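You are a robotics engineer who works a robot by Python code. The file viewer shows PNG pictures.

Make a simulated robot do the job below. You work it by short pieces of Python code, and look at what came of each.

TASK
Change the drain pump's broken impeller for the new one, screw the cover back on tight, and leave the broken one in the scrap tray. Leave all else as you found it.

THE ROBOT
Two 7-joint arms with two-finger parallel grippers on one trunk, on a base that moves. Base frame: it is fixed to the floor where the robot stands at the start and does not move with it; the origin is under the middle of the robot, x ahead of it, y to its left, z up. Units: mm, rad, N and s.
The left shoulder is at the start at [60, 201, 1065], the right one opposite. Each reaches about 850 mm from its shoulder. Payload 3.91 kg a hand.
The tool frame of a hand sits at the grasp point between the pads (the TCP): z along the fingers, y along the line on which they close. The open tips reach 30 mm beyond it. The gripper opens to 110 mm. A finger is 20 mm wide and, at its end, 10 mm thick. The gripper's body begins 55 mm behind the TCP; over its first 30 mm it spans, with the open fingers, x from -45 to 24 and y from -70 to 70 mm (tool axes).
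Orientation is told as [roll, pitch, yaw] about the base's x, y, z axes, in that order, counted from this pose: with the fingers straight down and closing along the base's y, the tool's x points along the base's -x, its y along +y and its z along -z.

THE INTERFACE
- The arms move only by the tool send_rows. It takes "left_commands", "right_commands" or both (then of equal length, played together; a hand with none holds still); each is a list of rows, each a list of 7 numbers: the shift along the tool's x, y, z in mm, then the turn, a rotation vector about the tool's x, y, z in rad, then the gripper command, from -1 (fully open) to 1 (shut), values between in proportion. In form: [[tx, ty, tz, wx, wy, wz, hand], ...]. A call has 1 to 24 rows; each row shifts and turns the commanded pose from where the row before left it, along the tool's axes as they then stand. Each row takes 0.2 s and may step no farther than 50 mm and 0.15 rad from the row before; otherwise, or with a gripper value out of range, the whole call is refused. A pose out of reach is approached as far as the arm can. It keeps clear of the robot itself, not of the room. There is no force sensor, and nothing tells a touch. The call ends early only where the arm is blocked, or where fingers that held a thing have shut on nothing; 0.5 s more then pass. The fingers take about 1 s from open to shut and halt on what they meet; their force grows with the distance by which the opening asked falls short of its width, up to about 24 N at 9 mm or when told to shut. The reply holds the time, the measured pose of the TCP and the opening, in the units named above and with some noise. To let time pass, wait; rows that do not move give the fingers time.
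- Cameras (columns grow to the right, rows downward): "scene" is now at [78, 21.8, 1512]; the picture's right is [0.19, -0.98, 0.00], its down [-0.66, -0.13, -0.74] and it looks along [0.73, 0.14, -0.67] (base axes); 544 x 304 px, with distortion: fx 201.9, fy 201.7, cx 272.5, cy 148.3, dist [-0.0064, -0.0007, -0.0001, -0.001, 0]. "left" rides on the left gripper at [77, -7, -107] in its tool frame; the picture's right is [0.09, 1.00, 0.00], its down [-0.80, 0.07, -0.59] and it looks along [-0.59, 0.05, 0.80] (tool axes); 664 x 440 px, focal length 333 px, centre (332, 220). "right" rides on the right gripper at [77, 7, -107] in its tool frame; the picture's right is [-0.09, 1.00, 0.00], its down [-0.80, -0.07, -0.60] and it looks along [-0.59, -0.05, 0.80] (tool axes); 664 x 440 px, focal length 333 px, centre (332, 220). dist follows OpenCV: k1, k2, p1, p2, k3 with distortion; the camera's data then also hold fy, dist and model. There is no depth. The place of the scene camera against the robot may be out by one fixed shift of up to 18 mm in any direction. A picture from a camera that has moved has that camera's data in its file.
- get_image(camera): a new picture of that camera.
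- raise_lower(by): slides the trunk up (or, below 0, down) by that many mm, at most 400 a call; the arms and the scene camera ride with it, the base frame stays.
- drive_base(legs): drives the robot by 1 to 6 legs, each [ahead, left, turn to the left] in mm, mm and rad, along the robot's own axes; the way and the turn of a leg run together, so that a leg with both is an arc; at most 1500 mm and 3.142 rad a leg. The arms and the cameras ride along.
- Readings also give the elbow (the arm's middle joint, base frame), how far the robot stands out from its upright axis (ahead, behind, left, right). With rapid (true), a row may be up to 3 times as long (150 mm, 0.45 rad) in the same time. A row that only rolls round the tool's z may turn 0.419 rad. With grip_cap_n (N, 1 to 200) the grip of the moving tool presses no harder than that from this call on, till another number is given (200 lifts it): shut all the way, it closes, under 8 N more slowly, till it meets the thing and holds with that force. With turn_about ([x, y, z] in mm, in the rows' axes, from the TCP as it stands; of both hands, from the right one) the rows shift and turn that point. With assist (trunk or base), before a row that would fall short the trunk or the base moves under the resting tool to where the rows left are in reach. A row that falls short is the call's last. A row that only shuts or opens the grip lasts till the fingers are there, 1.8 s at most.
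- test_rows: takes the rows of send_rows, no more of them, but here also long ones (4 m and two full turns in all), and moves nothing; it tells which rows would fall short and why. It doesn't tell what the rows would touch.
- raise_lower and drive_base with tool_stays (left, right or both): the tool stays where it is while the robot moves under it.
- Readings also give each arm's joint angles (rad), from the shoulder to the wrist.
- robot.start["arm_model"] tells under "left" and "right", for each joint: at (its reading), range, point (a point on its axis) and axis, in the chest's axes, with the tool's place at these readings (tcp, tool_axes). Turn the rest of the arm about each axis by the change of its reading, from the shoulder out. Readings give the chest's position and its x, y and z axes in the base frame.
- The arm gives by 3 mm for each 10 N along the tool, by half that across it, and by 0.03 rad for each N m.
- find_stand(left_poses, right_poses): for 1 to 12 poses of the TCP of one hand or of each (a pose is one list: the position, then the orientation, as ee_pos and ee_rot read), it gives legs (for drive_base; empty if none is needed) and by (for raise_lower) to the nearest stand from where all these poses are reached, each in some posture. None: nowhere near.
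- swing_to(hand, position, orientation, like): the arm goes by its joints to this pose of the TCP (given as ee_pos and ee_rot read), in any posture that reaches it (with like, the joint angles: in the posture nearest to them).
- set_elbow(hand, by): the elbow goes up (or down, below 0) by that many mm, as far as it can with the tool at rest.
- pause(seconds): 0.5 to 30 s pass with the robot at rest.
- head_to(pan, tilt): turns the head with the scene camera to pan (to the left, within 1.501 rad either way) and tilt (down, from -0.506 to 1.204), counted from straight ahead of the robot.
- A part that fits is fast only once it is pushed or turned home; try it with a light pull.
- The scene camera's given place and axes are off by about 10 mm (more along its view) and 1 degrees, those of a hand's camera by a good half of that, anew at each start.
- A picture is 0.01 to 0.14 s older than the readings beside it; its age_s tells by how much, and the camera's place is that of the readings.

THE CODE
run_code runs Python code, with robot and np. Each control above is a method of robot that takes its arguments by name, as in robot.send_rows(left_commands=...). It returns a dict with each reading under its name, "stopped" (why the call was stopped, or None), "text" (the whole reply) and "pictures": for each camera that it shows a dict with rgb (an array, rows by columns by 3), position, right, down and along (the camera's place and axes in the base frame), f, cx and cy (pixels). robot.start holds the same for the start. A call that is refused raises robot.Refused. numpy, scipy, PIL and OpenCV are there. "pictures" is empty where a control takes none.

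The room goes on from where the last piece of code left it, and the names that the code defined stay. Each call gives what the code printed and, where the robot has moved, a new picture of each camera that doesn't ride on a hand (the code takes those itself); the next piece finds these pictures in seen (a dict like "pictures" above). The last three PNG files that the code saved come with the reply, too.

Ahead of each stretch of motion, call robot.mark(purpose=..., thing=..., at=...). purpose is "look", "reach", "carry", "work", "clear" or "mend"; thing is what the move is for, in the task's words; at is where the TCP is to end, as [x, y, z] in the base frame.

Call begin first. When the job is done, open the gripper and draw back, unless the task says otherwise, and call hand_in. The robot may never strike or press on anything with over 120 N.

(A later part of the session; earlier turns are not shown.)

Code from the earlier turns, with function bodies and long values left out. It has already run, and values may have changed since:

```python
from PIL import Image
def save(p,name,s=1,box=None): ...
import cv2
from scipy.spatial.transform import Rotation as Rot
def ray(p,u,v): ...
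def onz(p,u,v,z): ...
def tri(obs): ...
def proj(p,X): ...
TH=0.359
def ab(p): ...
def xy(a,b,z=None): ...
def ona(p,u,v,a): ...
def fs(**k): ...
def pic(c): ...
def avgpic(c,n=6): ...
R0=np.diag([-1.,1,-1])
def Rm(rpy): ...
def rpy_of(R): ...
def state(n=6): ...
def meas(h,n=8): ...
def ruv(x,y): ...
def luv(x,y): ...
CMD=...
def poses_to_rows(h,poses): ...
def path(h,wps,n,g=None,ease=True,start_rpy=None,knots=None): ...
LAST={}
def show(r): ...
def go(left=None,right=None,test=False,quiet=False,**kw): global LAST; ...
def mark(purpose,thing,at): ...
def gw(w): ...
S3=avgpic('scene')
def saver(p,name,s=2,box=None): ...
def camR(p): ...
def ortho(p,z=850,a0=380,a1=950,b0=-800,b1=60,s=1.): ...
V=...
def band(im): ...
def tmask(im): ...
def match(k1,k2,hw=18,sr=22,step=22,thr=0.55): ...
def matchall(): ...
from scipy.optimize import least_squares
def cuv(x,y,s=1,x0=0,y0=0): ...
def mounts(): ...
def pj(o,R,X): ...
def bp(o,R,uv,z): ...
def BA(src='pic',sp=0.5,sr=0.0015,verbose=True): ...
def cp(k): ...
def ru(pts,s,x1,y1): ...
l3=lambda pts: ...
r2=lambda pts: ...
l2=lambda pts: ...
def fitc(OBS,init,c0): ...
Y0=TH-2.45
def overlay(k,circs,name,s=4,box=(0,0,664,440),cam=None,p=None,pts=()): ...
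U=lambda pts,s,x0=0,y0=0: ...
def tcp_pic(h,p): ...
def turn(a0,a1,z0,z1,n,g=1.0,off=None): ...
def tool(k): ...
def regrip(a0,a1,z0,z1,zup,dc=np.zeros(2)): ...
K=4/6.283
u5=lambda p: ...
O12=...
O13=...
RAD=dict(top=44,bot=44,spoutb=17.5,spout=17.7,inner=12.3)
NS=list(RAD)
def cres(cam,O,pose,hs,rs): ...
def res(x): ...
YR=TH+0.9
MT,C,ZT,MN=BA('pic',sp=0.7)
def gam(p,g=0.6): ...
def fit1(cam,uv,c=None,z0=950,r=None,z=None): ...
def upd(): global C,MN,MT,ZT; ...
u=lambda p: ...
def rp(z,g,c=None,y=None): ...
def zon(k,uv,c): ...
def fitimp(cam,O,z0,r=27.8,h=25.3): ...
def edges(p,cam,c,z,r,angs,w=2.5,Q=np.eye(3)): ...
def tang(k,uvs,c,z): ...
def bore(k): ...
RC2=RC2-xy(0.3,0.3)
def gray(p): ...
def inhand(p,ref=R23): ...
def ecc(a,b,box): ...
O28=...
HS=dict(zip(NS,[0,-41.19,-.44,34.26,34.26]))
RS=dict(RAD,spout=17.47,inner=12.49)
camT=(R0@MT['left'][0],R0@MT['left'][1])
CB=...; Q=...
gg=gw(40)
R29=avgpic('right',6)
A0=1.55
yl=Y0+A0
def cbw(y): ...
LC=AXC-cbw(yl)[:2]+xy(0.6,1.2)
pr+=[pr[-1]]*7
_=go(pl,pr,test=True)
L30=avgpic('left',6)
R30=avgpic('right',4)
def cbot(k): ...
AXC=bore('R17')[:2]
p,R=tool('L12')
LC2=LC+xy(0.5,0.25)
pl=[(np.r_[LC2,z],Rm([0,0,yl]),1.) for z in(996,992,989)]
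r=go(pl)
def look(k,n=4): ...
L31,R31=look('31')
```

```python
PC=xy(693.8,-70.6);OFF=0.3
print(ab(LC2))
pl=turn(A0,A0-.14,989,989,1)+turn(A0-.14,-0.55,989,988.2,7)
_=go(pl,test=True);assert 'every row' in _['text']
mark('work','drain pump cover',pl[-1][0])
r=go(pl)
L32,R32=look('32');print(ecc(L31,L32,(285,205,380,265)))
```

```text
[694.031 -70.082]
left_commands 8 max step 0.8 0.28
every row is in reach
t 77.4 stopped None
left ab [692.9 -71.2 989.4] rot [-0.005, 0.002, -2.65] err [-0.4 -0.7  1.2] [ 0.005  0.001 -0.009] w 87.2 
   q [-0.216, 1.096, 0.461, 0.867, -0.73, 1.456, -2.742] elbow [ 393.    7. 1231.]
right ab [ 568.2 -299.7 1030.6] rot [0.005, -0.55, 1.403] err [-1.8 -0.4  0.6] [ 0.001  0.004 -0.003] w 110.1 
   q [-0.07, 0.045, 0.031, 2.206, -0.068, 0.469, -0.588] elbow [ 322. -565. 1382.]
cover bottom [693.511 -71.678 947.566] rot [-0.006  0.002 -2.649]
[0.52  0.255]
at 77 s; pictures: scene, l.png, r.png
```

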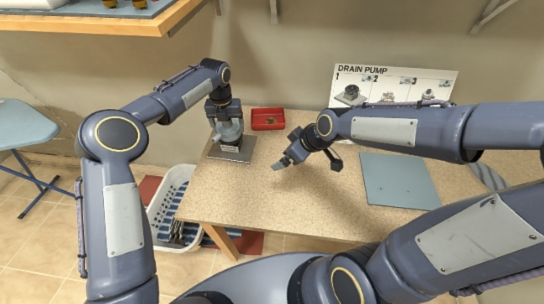

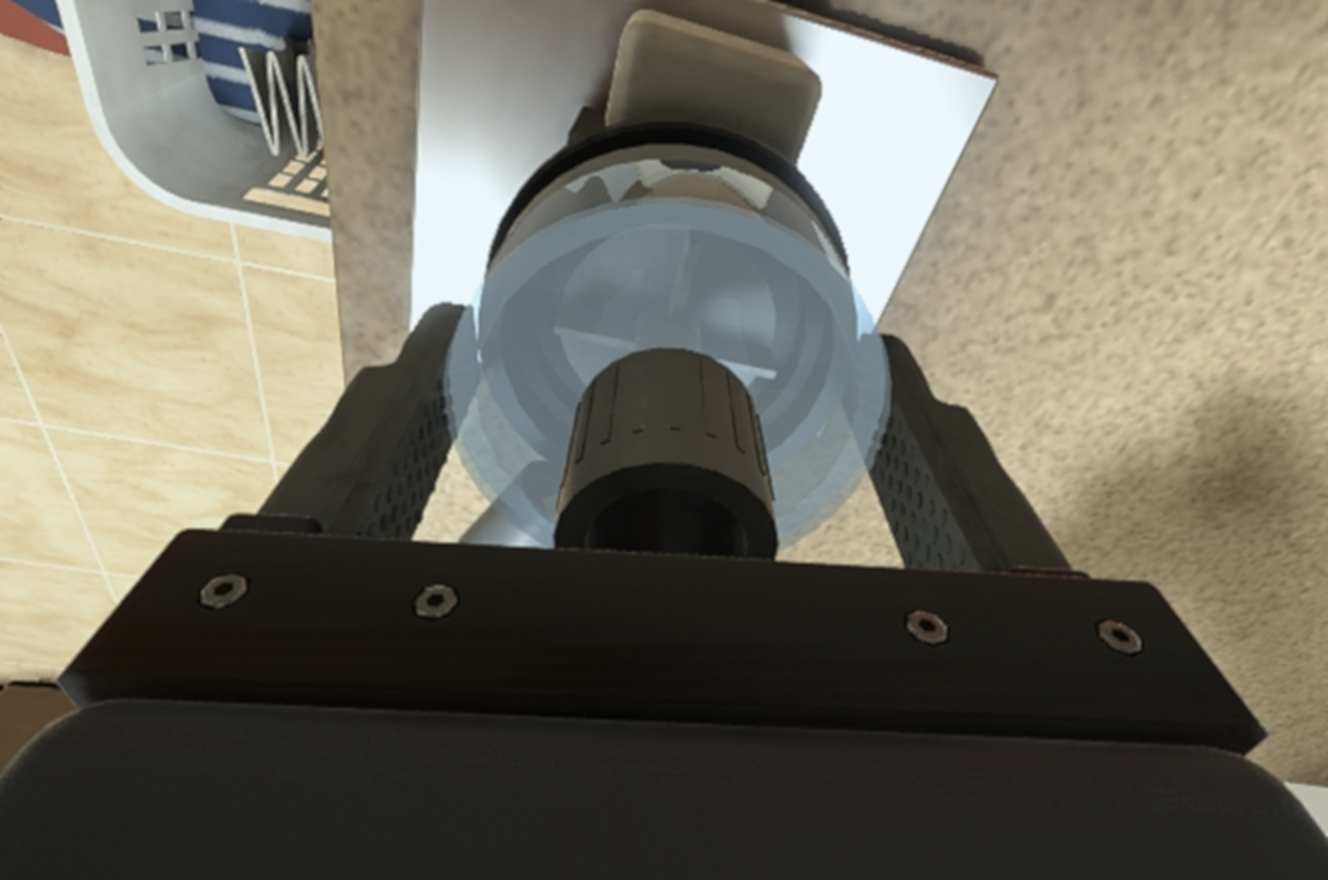

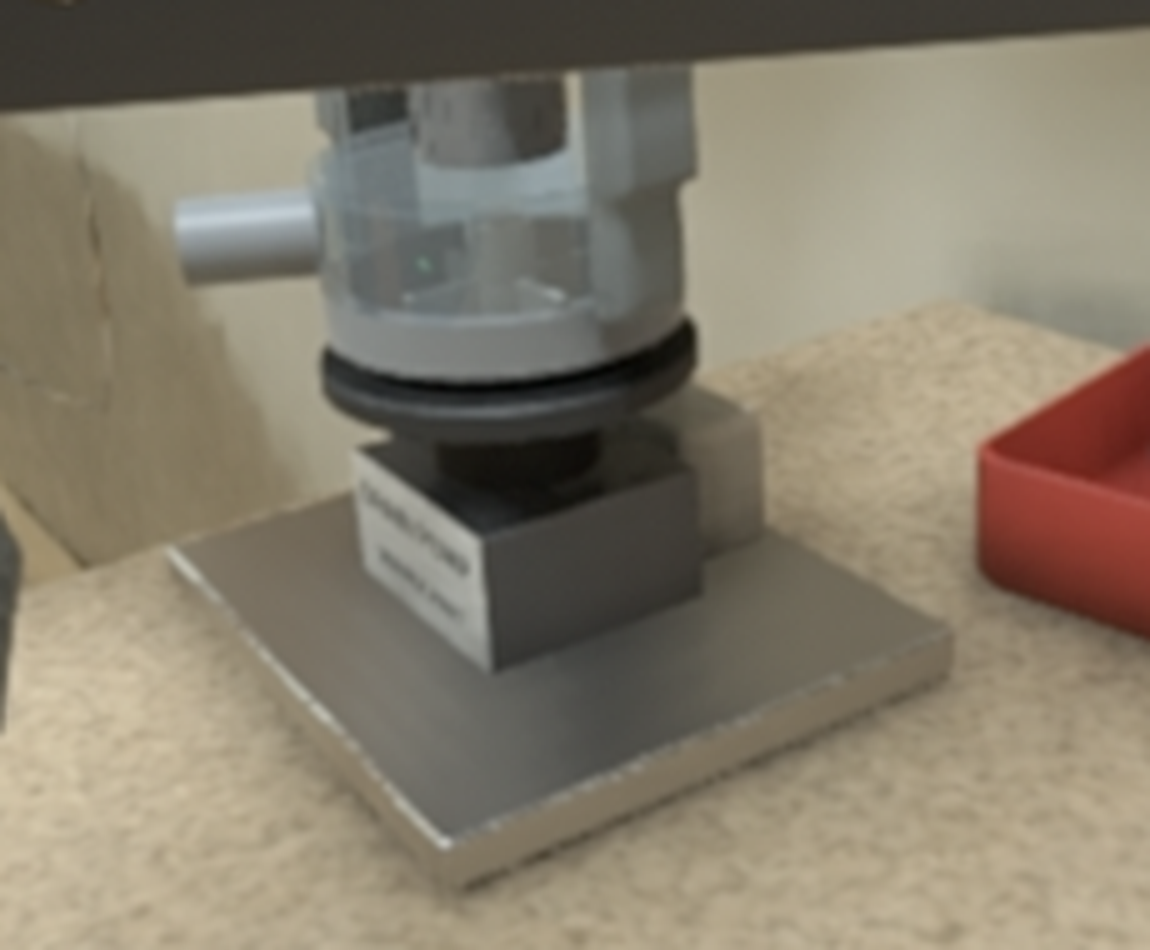

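```python
pl=regrip(-0.55,5.3,989.5,987.3,1023,xy(0.7,0))
_=go(pl,test=True);assert 'every row' in _['text']
mark('reach','drain pump cover',pl[-1][0])
r=go(pl)
L33=avgpic('left',3);V['L33']=('left',L33,r);upd()
def offs(k):
    p,R=tool(k);o=R0@R.T@(np.r_[bore('R17')[:2],p[2]]-p);print(k,'tcp',ab(p),'axis in hand (fwd,left)',o[:2]);return o
o=offs('L33');OFF=float(np.clip(-o[0],-2.5,2.5))
assert 86<r['left_gripper_width']<89
pl=turn(5.3,5.16,987.3,987,1)+turn(5.16,-0.55,987,987-K*5.71,16)
_=go(pl,test=True);assert 'every row' in _['text']
mark('work','drain pump cover',pl[-1][0])
r=go(pl)
L34,R34=look('34');offs('L34');print(ecc(L33,L34,(285,205,380,265)))
```

```text
left_commands 22 max step 16.8 0.393
every row is in reach
t 83.8 stopped None
left ab [694.3 -71.9 988.1] rot [-0.002, -0.003, -3.08] err [ 0.3 -1.3  0.8] [ 0.002  0.003 -0.006] w 86.0 
   q [-0.586, 1.108, -0.494, 0.859, 0.108, 1.349, 2.759] elbow [ 387.  -98. 1265.]
right ab [ 568.3 -299.9 1030.5] rot [0.005, -0.55, 1.403] err [-1.7 -0.5  0.5] [ 0.001  0.004 -0.003] w 110.1 
   q [-0.068, 0.049, 0.031, 2.206, -0.066, 0.466, -0.588] elbow [ 323. -567. 1384.]
L33 tcp [693.339 -71.204 988.488] axis in hand (fwd,left) [ 0.325 -0.297]
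Traceback (most recent call last):
  File "code57", line 10, in <module>
    assert 86<r['left_gripper_width']<89
           ^^^^^^^^^^^^^^^^^^^^^^^^^^^^^
AssertionError
at 84 s; pictures: scene
```

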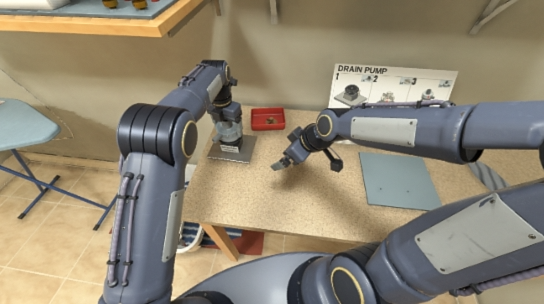

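```python
R33=avgpic('right',3);save(L33,'l.png',2);saver(gam(R33,.8),'r.png',5,(220,110,450,300))
```

```text
at 84 s; pictures: l.png, r.png
```

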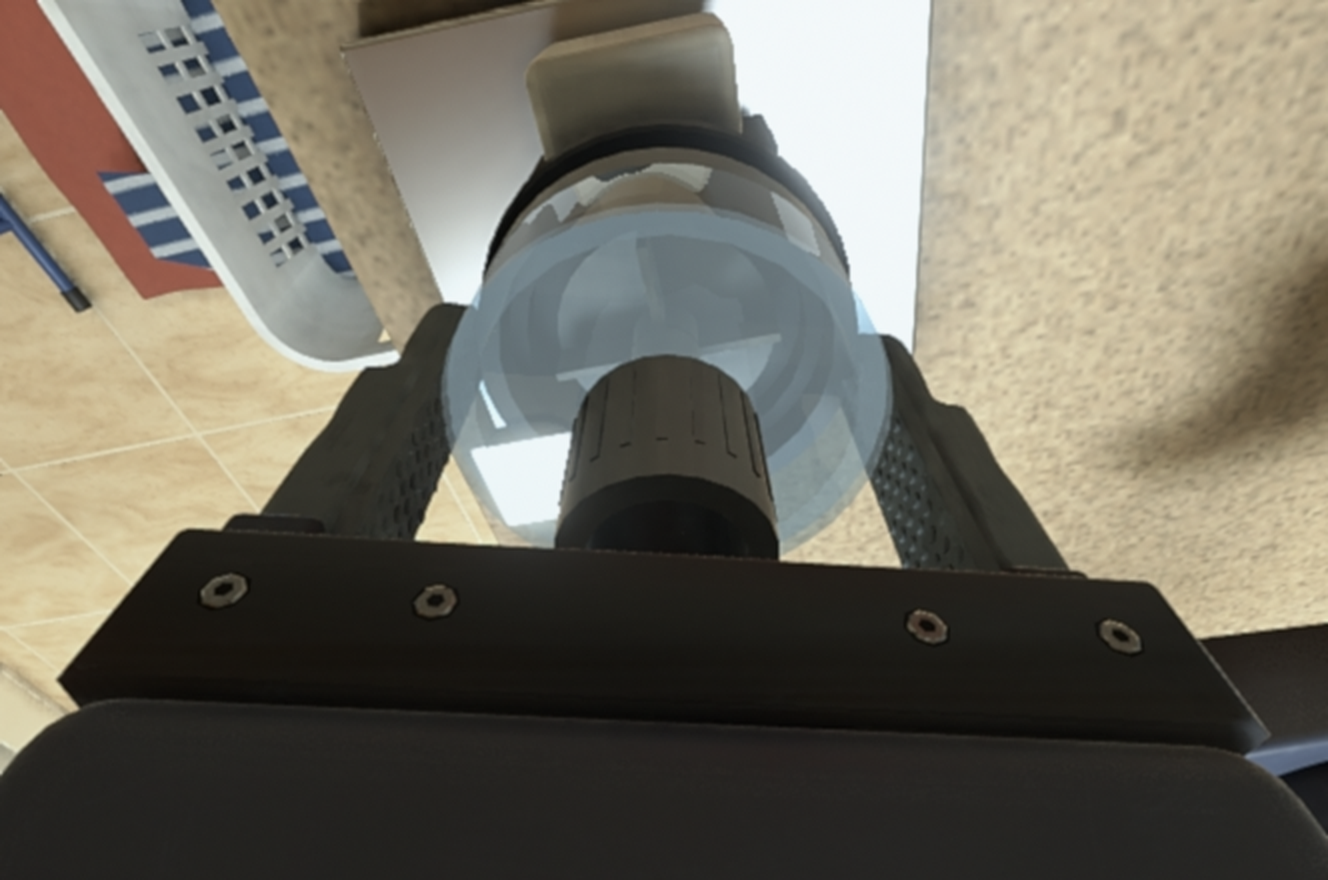

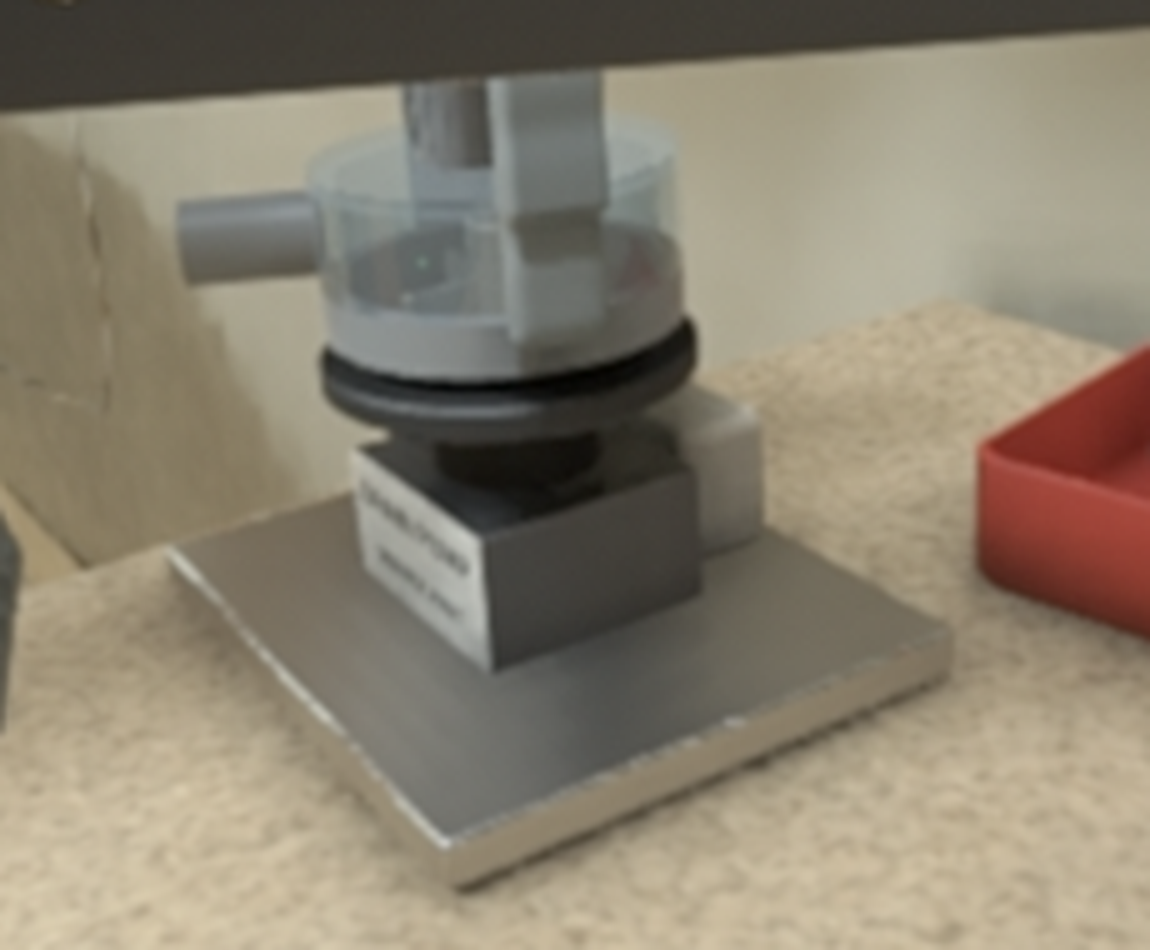

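```python
pl=turn(5.3,5.16,987.3,987.6,1)+turn(5.16,-0.55,987.6,987.6-K*5.71,16)
_=go(pl,test=True);assert 'every row' in _['text']
mark('work','drain pump cover',pl[-1][0])
r=go(pl)
L34,R34=look('34');offs('L34');print(ecc(L33,L34,(285,205,380,265)))
```

```text
left_commands 17 max step 0.5 0.357
every row is in reach
t 87.7 stopped None
left ab [694.3 -70.7 983.9] rot [-0.002, -0.002, -2.641] err [ 0.2 -0.1 -0.1] [ 0.001  0.003 -0.   ] w 86.0 
   q [-0.187, 1.115, 0.532, 0.869, -0.787, 1.468, -2.714] elbow [ 394.   18. 1222.]
right ab [ 568.4 -299.6 1030.6] rot [0.005, -0.55, 1.403] err [-1.7 -0.2  0.6] [ 0.001  0.004 -0.003] w 110.1 
   q [-0.07, 0.045, 0.031, 2.206, -0.068, 0.468, -0.588] elbow [ 322. -569. 1383.]
cover bottom [693.946 -71.729 942.33 ] rot [-0.002 -0.002 -2.641]
L34 tcp [693.586 -71.188 984.928] axis in hand (fwd,left) [ 0.39  -0.417]
[-0.526 -0.428]
at 88 s; pictures: scene, l.png, r.png
```

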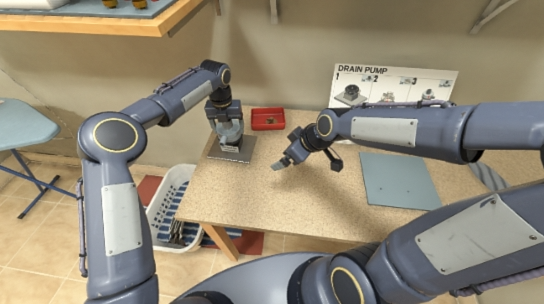

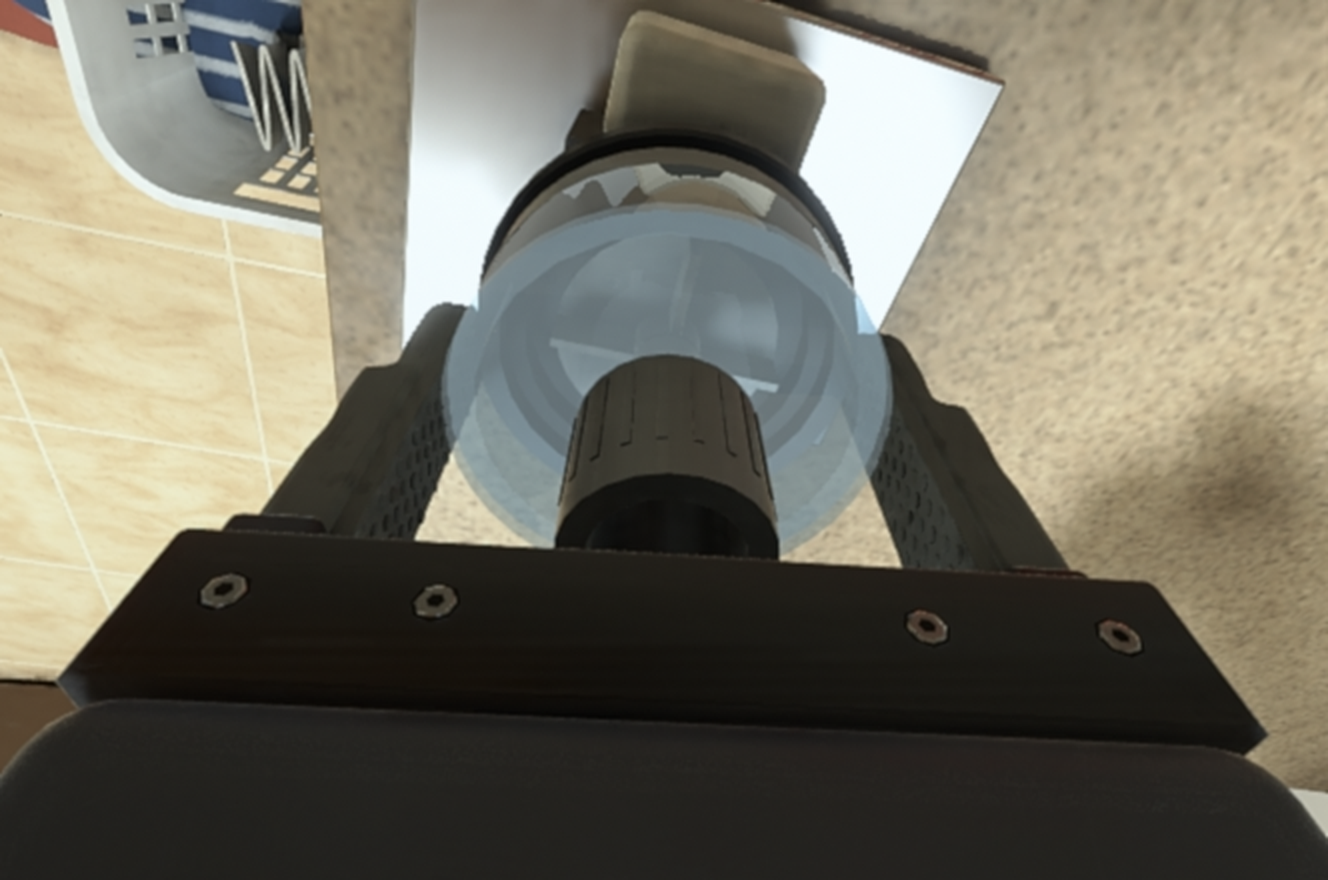

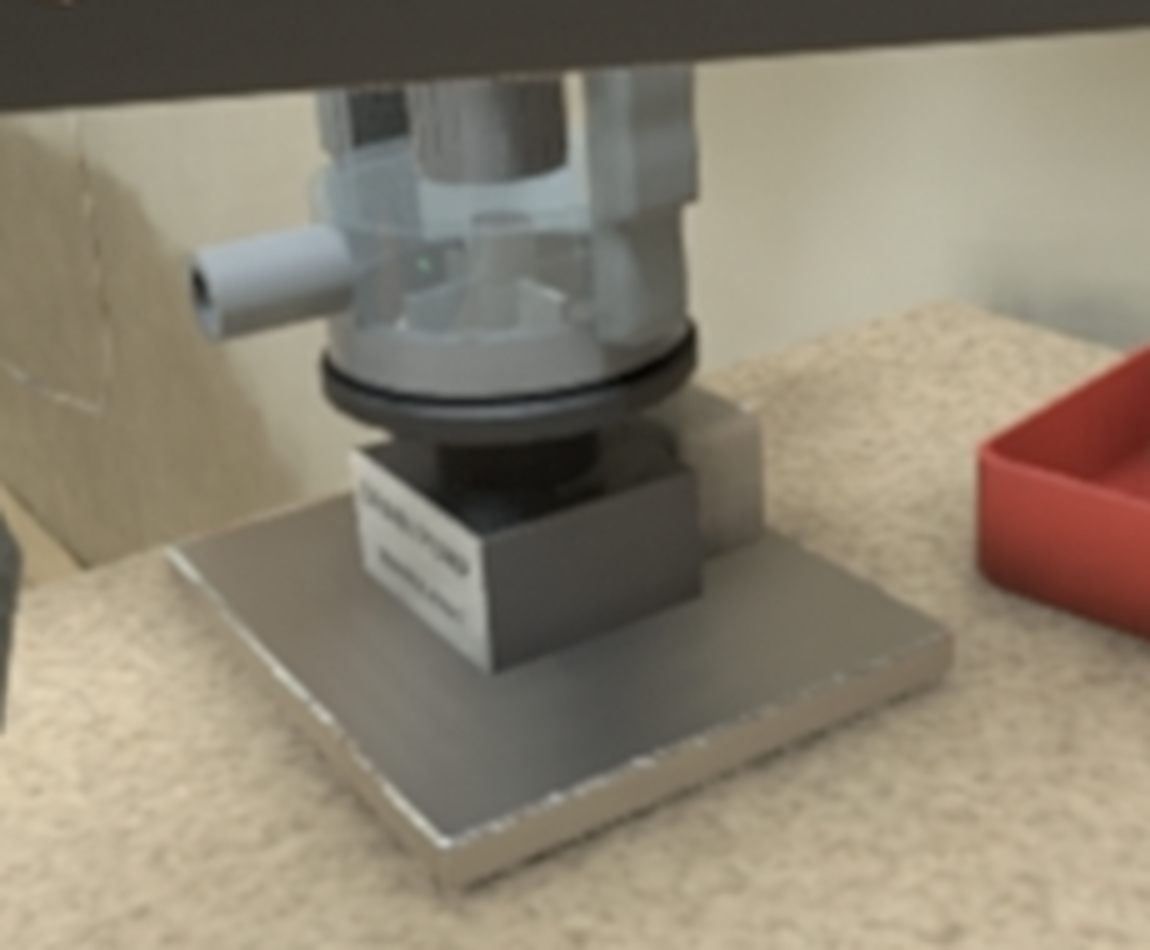

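```python
pl=regrip(-0.55,5.3,984.4,982.6,1019,xy(0.5,0))
_=go(pl,test=True);assert 'every row' in _['text']
mark('reach','drain pump cover',pl[-1][0])
r=go(pl)
for k in('L30','L31','L32','L33'): V.pop(k)
L35=avgpic('left',3);V['L35']=('left',L35,r);upd()
o=offs('L35');OFF=float(np.clip(-o[0],-2.5,2.5))
assert 84<r['left_gripper_width']<89.5 and not r['stopped']
pl=turn(5.3,5.16,982.6,982.9,1)+turn(5.16,1.05,982.9,982.9-K*4.11,12)+turn(1.05,0.9,982.9-K*4.11,982.9-K*4.26,1)
_=go(pl,test=True);assert 'every row' in _['text']
mark('work','drain pump cover',pl[-1][0])
r=go(pl)
L36,R36=look('36');offs('L36');print(ecc(L35,L36,(285,205,380,265)))
```

```text
left_commands 22 max step 17.3 0.393
every row is in reach
t 93.8 stopped None
left ab [694.1 -71.3 983.5] rot [-0.003, -0.004, -3.074] err [ 0.1 -0.7  0.9] [0.003 0.004 0.   ] w 86.7 
   q [-0.555, 1.098, -0.407, 0.867, 0.026, 1.333, 2.801] elbow [ 387.  -86. 1262.]
right ab [ 568.3 -299.8 1030.5] rot [0.004, -0.547, 1.404] err [-1.7 -0.4  0.5] [-0.002  0.004 -0.003] w 110.1 
   q [-0.07, 0.045, 0.031, 2.206, -0.068, 0.469, -0.588] elbow [ 322. -567. 1380.]
L35 tcp [693.76  -71.294 983.423] axis in hand (fwd,left) [ 0.655 -0.321]
left_commands 14 max step 0.4 0.343
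every row is in reach
t 97.0 stopped None
left ab [693.6 -70.1 980.8] rot [0.0, -0.001, -1.184] err [-0.1 -0.3  0.6] [-0.001 -0.     0.007] w 86.9 
   q [-0.244, 1.093, 0.37, 0.874, -0.651, 1.415, -1.304] elbow [ 391.   -2. 1234.]
right ab [ 568.2 -299.7 1030.6] rot [0.003, -0.549, 1.403] err [-1.8 -0.4  0.6] [-0.001  0.003 -0.004] w 110.1 
   q [-0.07, 0.045, 0.033, 2.206, -0.068, 0.469, -0.588] elbow [ 320. -570. 1383.]
cover bottom [694.372 -70.348 938.026] rot [-0.001  0.001 -1.181]
L36 tcp [693.762 -70.775 980.623] axis in hand (fwd,left) [ 0.007 -0.558]
[-0.523  0.563]
at 97 s; pictures: scene, l.png, r.png
```

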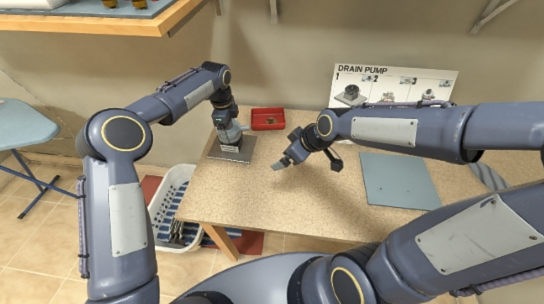

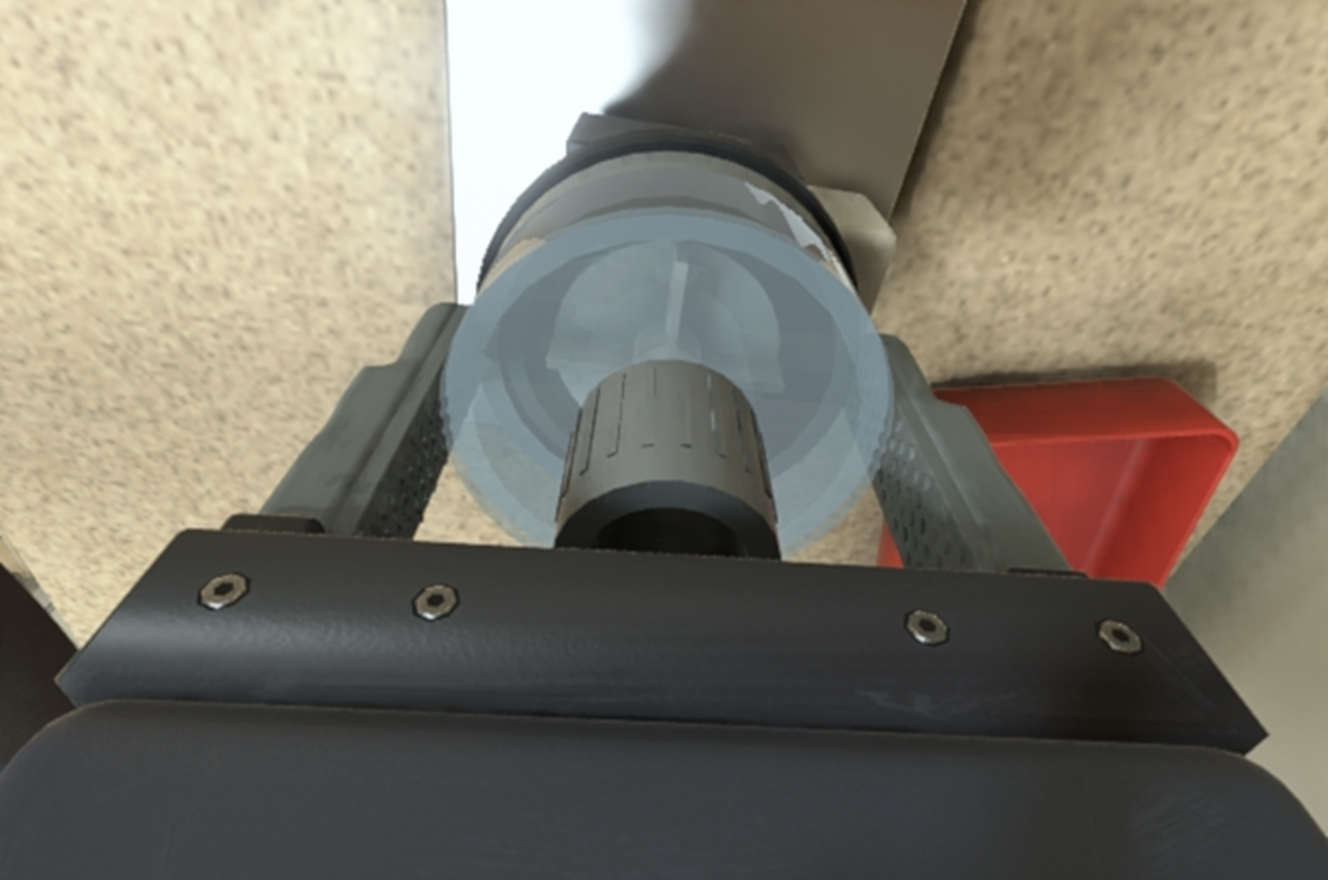

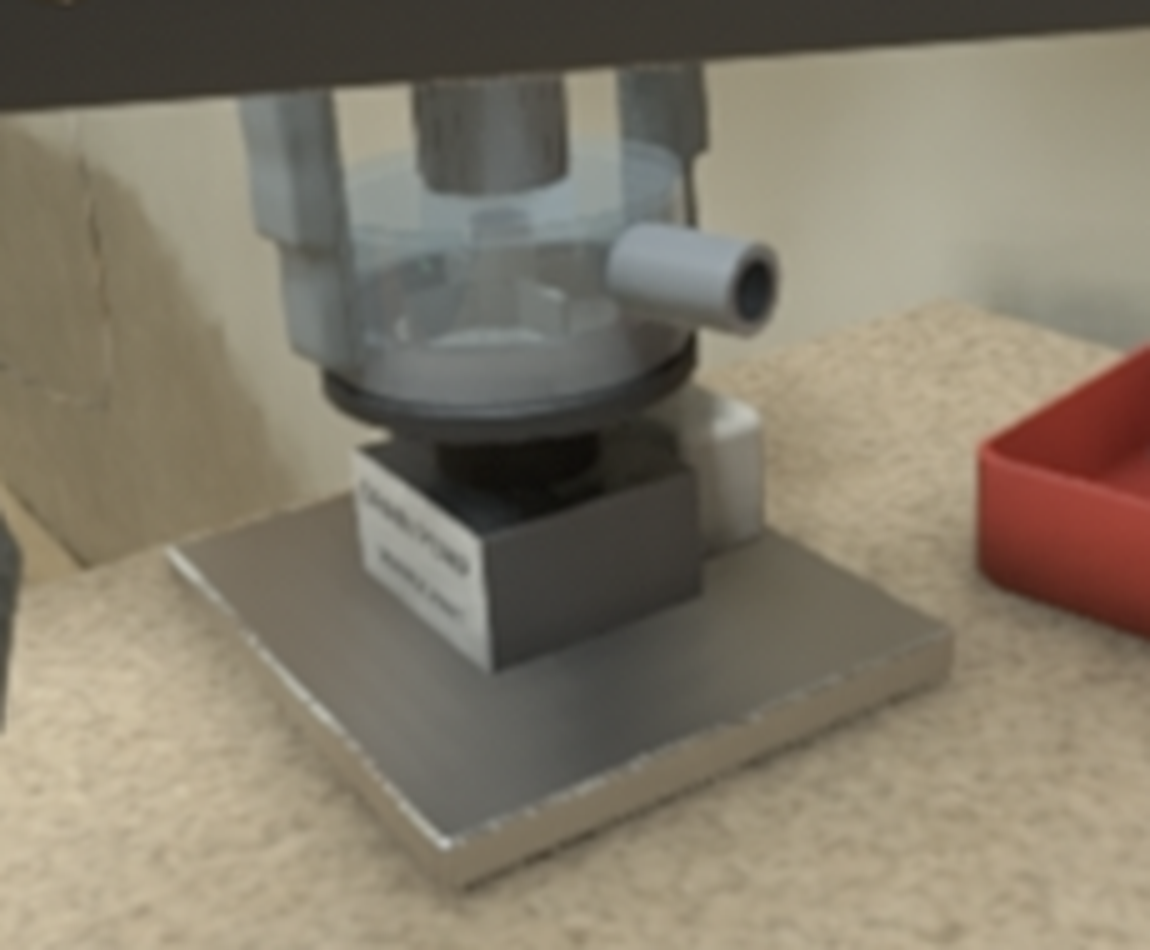

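```python
def rbox(x0,y0,x1,y1): return (int(450-x1/5),int(300-y1/5),int(450-x0/5),int(300-y0/5))
def tm(a,b,box,m=14):
    x0,y0,x1,y1=box;c=cv2.matchTemplate(gray(b)[y0-m:y1+m,x0-m:x1+m],gray(a)[y0:y1,x0:x1],cv2.TM_CCOEFF_NORMED);y,x=np.unravel_index(c.argmax(),c.shape)
    sub=lambda l,c0,r_:.5*(l-r_)/(l-2*c0+r_)
    return np.array([x-m+(sub(*c[y,x-1:x+2]) if 0<x<2*m else 0),y-m+(sub(*c[y-1:y+2,x]) if 0<y<2*m else 0),c.max()])
BO=rbox(715,235,790,340);BP=rbox(380,790,540,900);BT=rbox(960,420,1100,620)
a=0.9;z=980.2;prev=0
def tstep(a1):
    global a,z,prev
    z1=z-K*(a-a1);pl=turn(a,a1,z,z1,int(np.ceil((a-a1)/.1-1e-6)));mark('work','drain pump cover',pl[-1][0])
    r=go(pl,quiet=True);a,z=a1,z1
    Rp=avgpic('right',3);lag=r['left_ee_rot'][2]-(Y0+a);t=tm(R36,Rp,BT);o=tm(R36,Rp,BO,30)-[t[0],t[1],0];p=tm(R36,Rp,BP)-[t[0],t[1],0]
    print('a',a,'lag',round(lag,3),'outlet',o,'plate',p,'w',r['left_gripper_width'],r['stopped']);mv=o[0]-prev;prev=o[0]
    return r,lag,mv,p[0]
for a1 in(0.7,0.6,0.5,0.4,0.3):
    r,lag,mv,pm=tstep(a1)
    if r['stopped'] or lag>0.03 or abs(pm)>1 or mv<2: break
L37,R37=look('37');offs('L37')
```

```text
a 0.7 lag 0.008 outlet [ 8.67  -3.429  0.912] plate [-0.001 -0.053  0.993] w 86.9 None
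a 0.6 lag 0.041 outlet [10.813 -4.148  0.896] plate [0.182 0.062 0.947] w 87.2 None
cover bottom [694.59  -70.126 937.922] rot [-0.001  0.006 -1.45 ]
L37 tcp [693.826 -70.567 980.516] axis in hand (fwd,left) [ 0.371 -0.571]
at 98 s; pictures: scene, l.png, r.png
```

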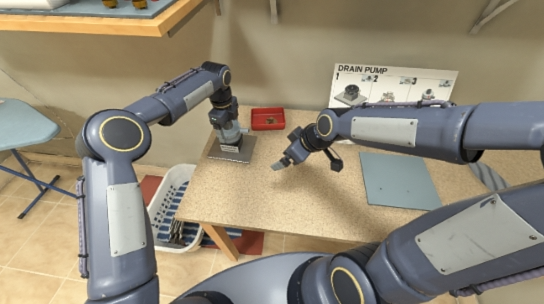

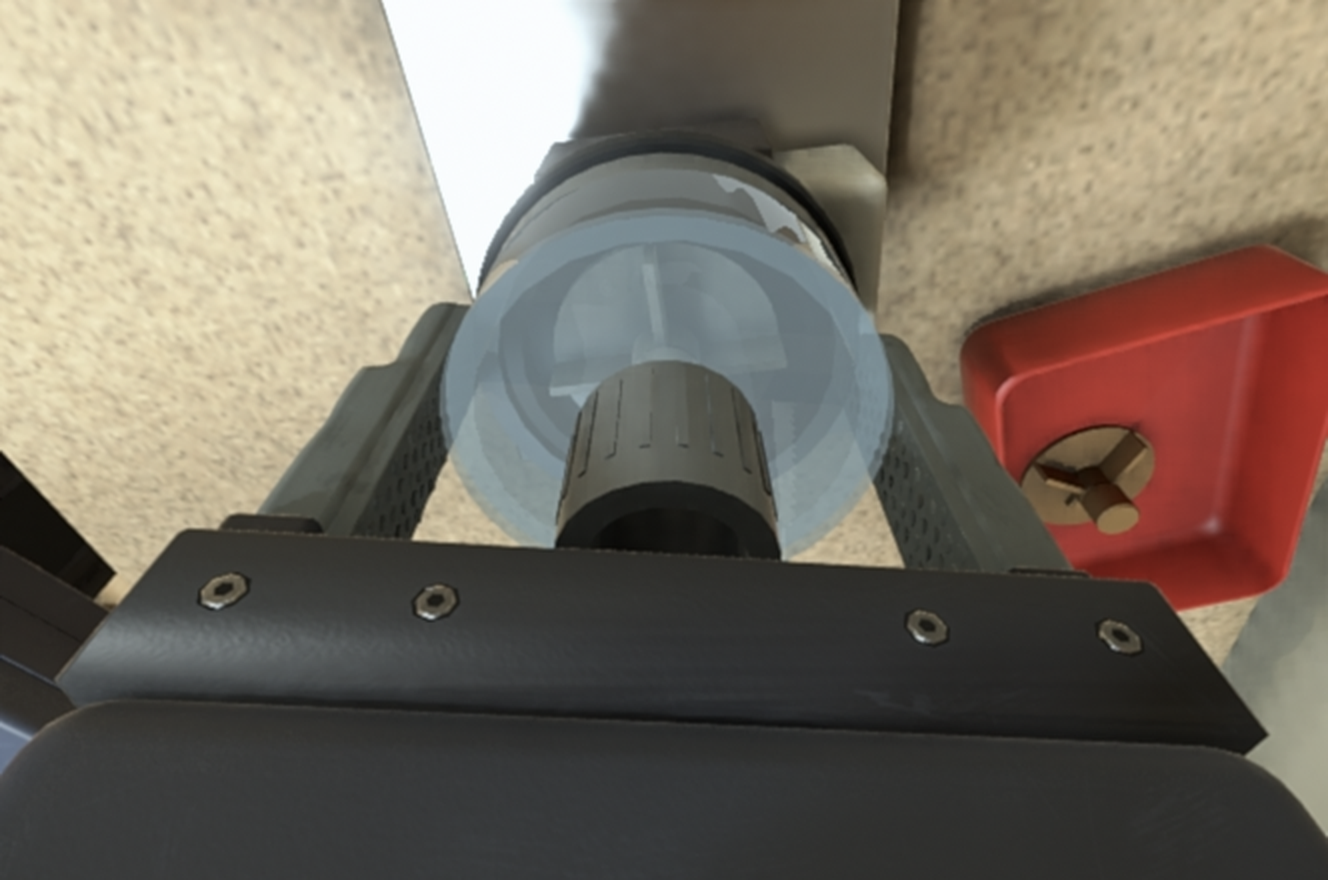

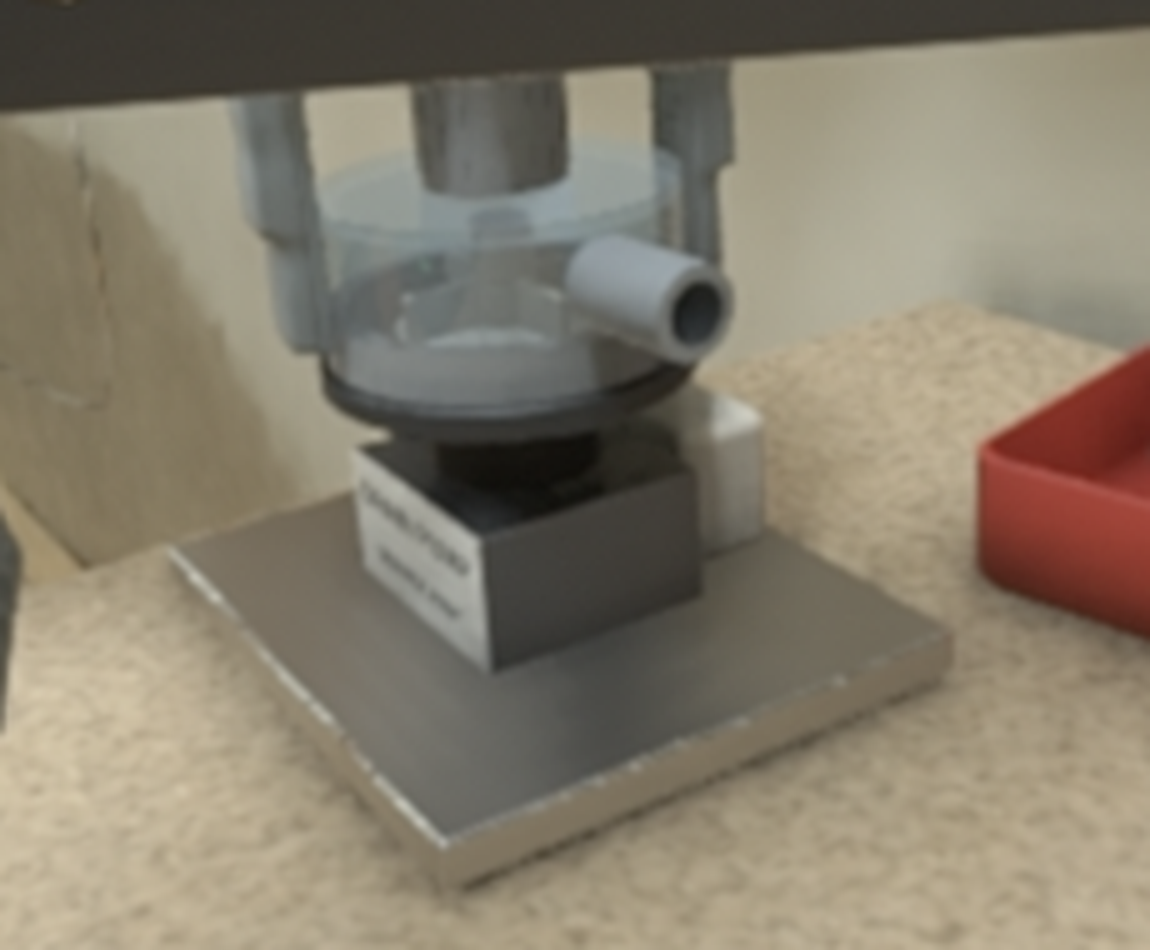

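```python
r,lag,mv,pm=tstep(0.53)
L38,R38=look('38');offs('L38')
AXC=bore('R17')[:2]
t=tri([(cp('R2'),*r2([(1045,215)])[0]),(cp('L4'),*cuv(960,1045,5,225,20))]);d=ab(t[0][:2]-AXC);print('orig outlet',t[0][2],np.linalg.norm(d),np.arctan2(d[1],d[0]),t[1])
o,dv=ray(cp('R30'),*ru([(699,310)],5,450,300)[0])
s=np.arange(200,400,.1);X=o+s[:,None]*dv;i=np.argmin(abs(np.linalg.norm(X[:,:2]-AXC,axis=1)-np.linalg.norm(d)));e=ab(X[i,:2]-AXC);print('now',X[i,2],np.arctan2(e[1],e[0]))
```

```text
a 0.53 lag 0.038 outlet [11.747 -4.415  0.867] plate [ 1.938 -0.04   0.96 ] w 87.6 None
cover bottom [694.184 -70.607 938.249] rot [-0.001  0.006 -1.523]
L38 tcp [693.365 -71.01  980.843] axis in hand (fwd,left) [-0.155 -0.256]
orig outlet 970.1204647467995 74.78752754164911 -1.5926178744061064 [2.5, 2.5]
now 967.7133992130263 -1.5471103705890212
at 99 s; pictures: scene, l.png, r.png
```

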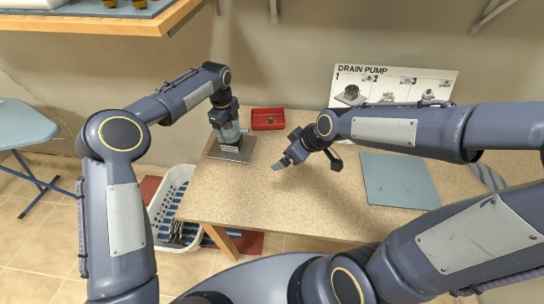

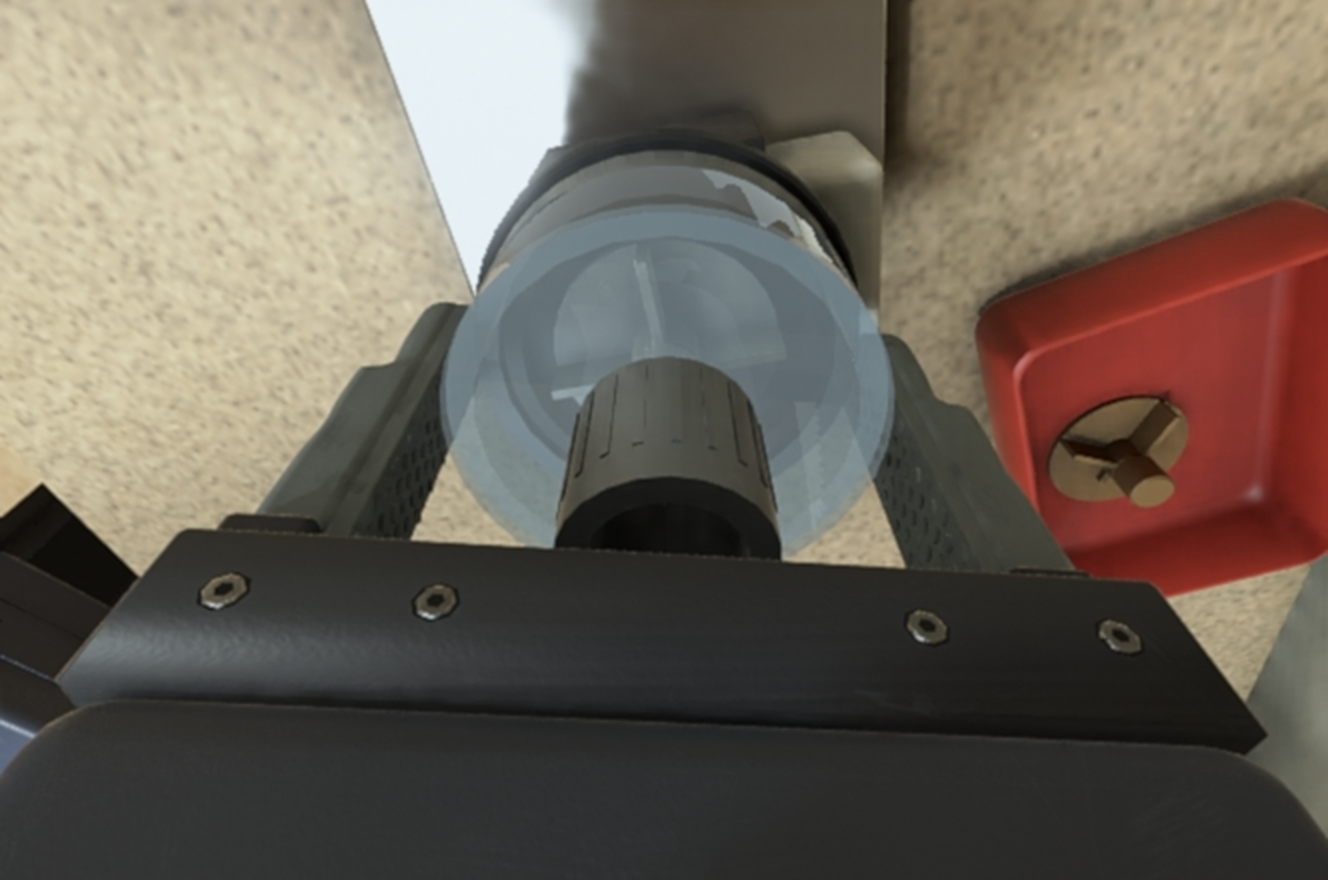

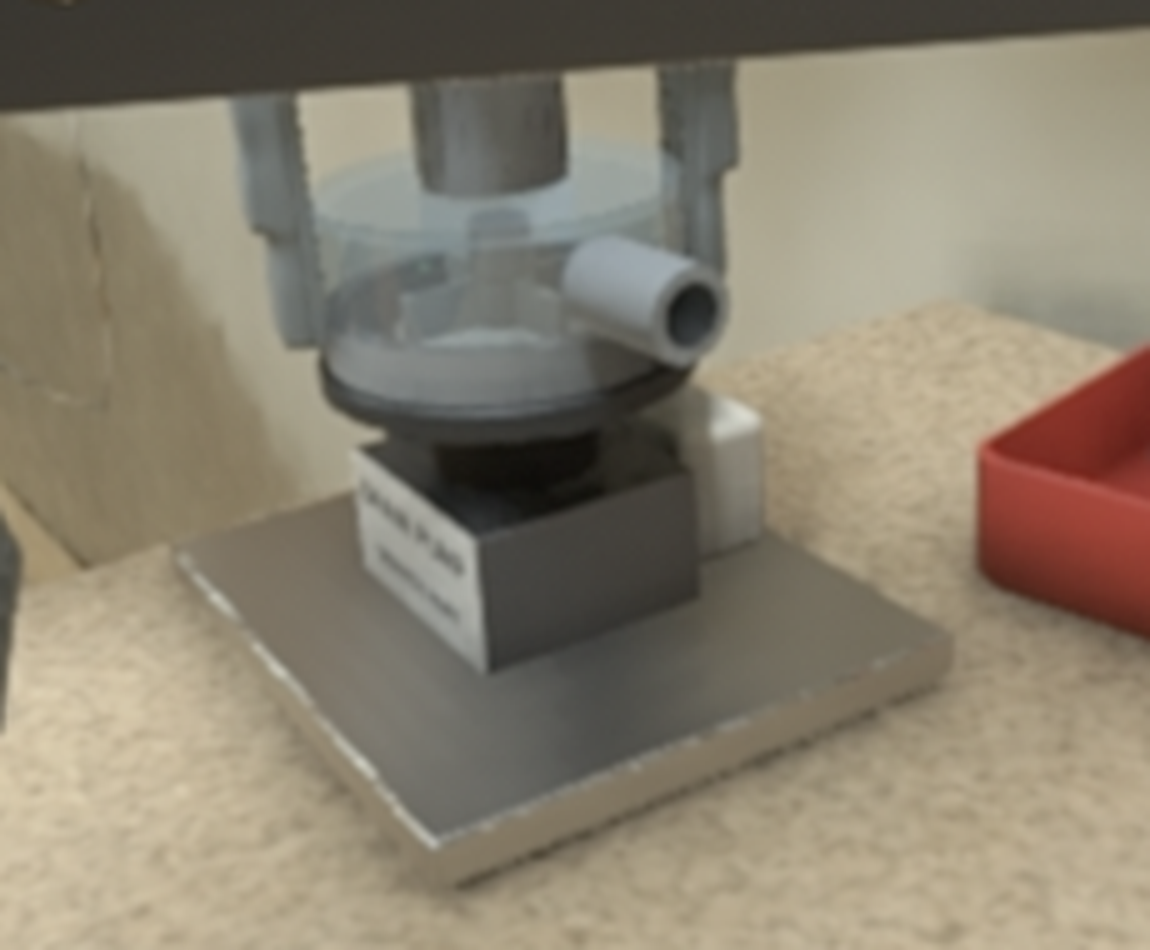

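```python
c=CMD['left'][0];ye=Y0+0.555
pl=[(c,Rm([0,0,ye]),1.),(c,Rm([0,0,ye]),-1.)]
mark('clear','drain pump cover',xy(510,-40,1070))
r=go(pl,quiet=True);print(r['left_gripper_width'])
pl=path('left',[(np.r_[c[:2],1052],[0,0,ye]),(xy(615,-76,1060),[0,0,ye+.3]),(xy(510,-40,1070),[0,-0.1,ye+.75])],11,knots=[0,.3,.62,1])
_=go(pl,test=True);assert 'every row' in _['text'] and r['left_gripper_width']>105
r=go(pl)
R39=avgpic('right',6);S39=avgpic('scene',6)
saver(gam(R39,.8),'r.png',4,(150,100,450,300));save(S39,'s0.png',3)
im=Image.new('RGB',(1600,640))
for i,s in enumerate((S3,S39)): im.paste(Image.fromarray(s['rgb'].astype(np.uint8)).crop((195,95,295,175)).resize((800,640),Image.LANCZOS),(800*i,0))
im.save('s.png')
print('outlet vs tight',tm(R38,R39,rbox(650,265,735,370)),'plate',tm(R38,R39,BP))
```

```text
109.4
left_commands 11 max step 32.4 0.13
every row is in reach
t 102.4 stopped None
left ab [ 508.5  -40.4 1072.2] rot [0.002, -0.101, -0.788] err [-1.2 -0.9  2.2] [ 0.001 -0.002 -0.002] w 109.4 
   q [-0.084, 0.412, 0.368, 1.642, -0.396, 1.239, -0.944] elbow [ 202.   45. 1358.]
right ab [ 566.5 -300.6 1030.2] rot [0.006, -0.549, 1.403] err [-3.1 -1.8  0.2] [-0.     0.005 -0.003] w 110.1 
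   q [-0.068, 0.049, 0.031, 2.203, -0.066, 0.469, -0.588] elbow [ 321. -569. 1381.]
outlet vs tight [-0.296 -0.295  0.975] plate [-0.155 -0.151  0.961]
at 102 s; pictures: scene, r.png, s0.png, s.png
```

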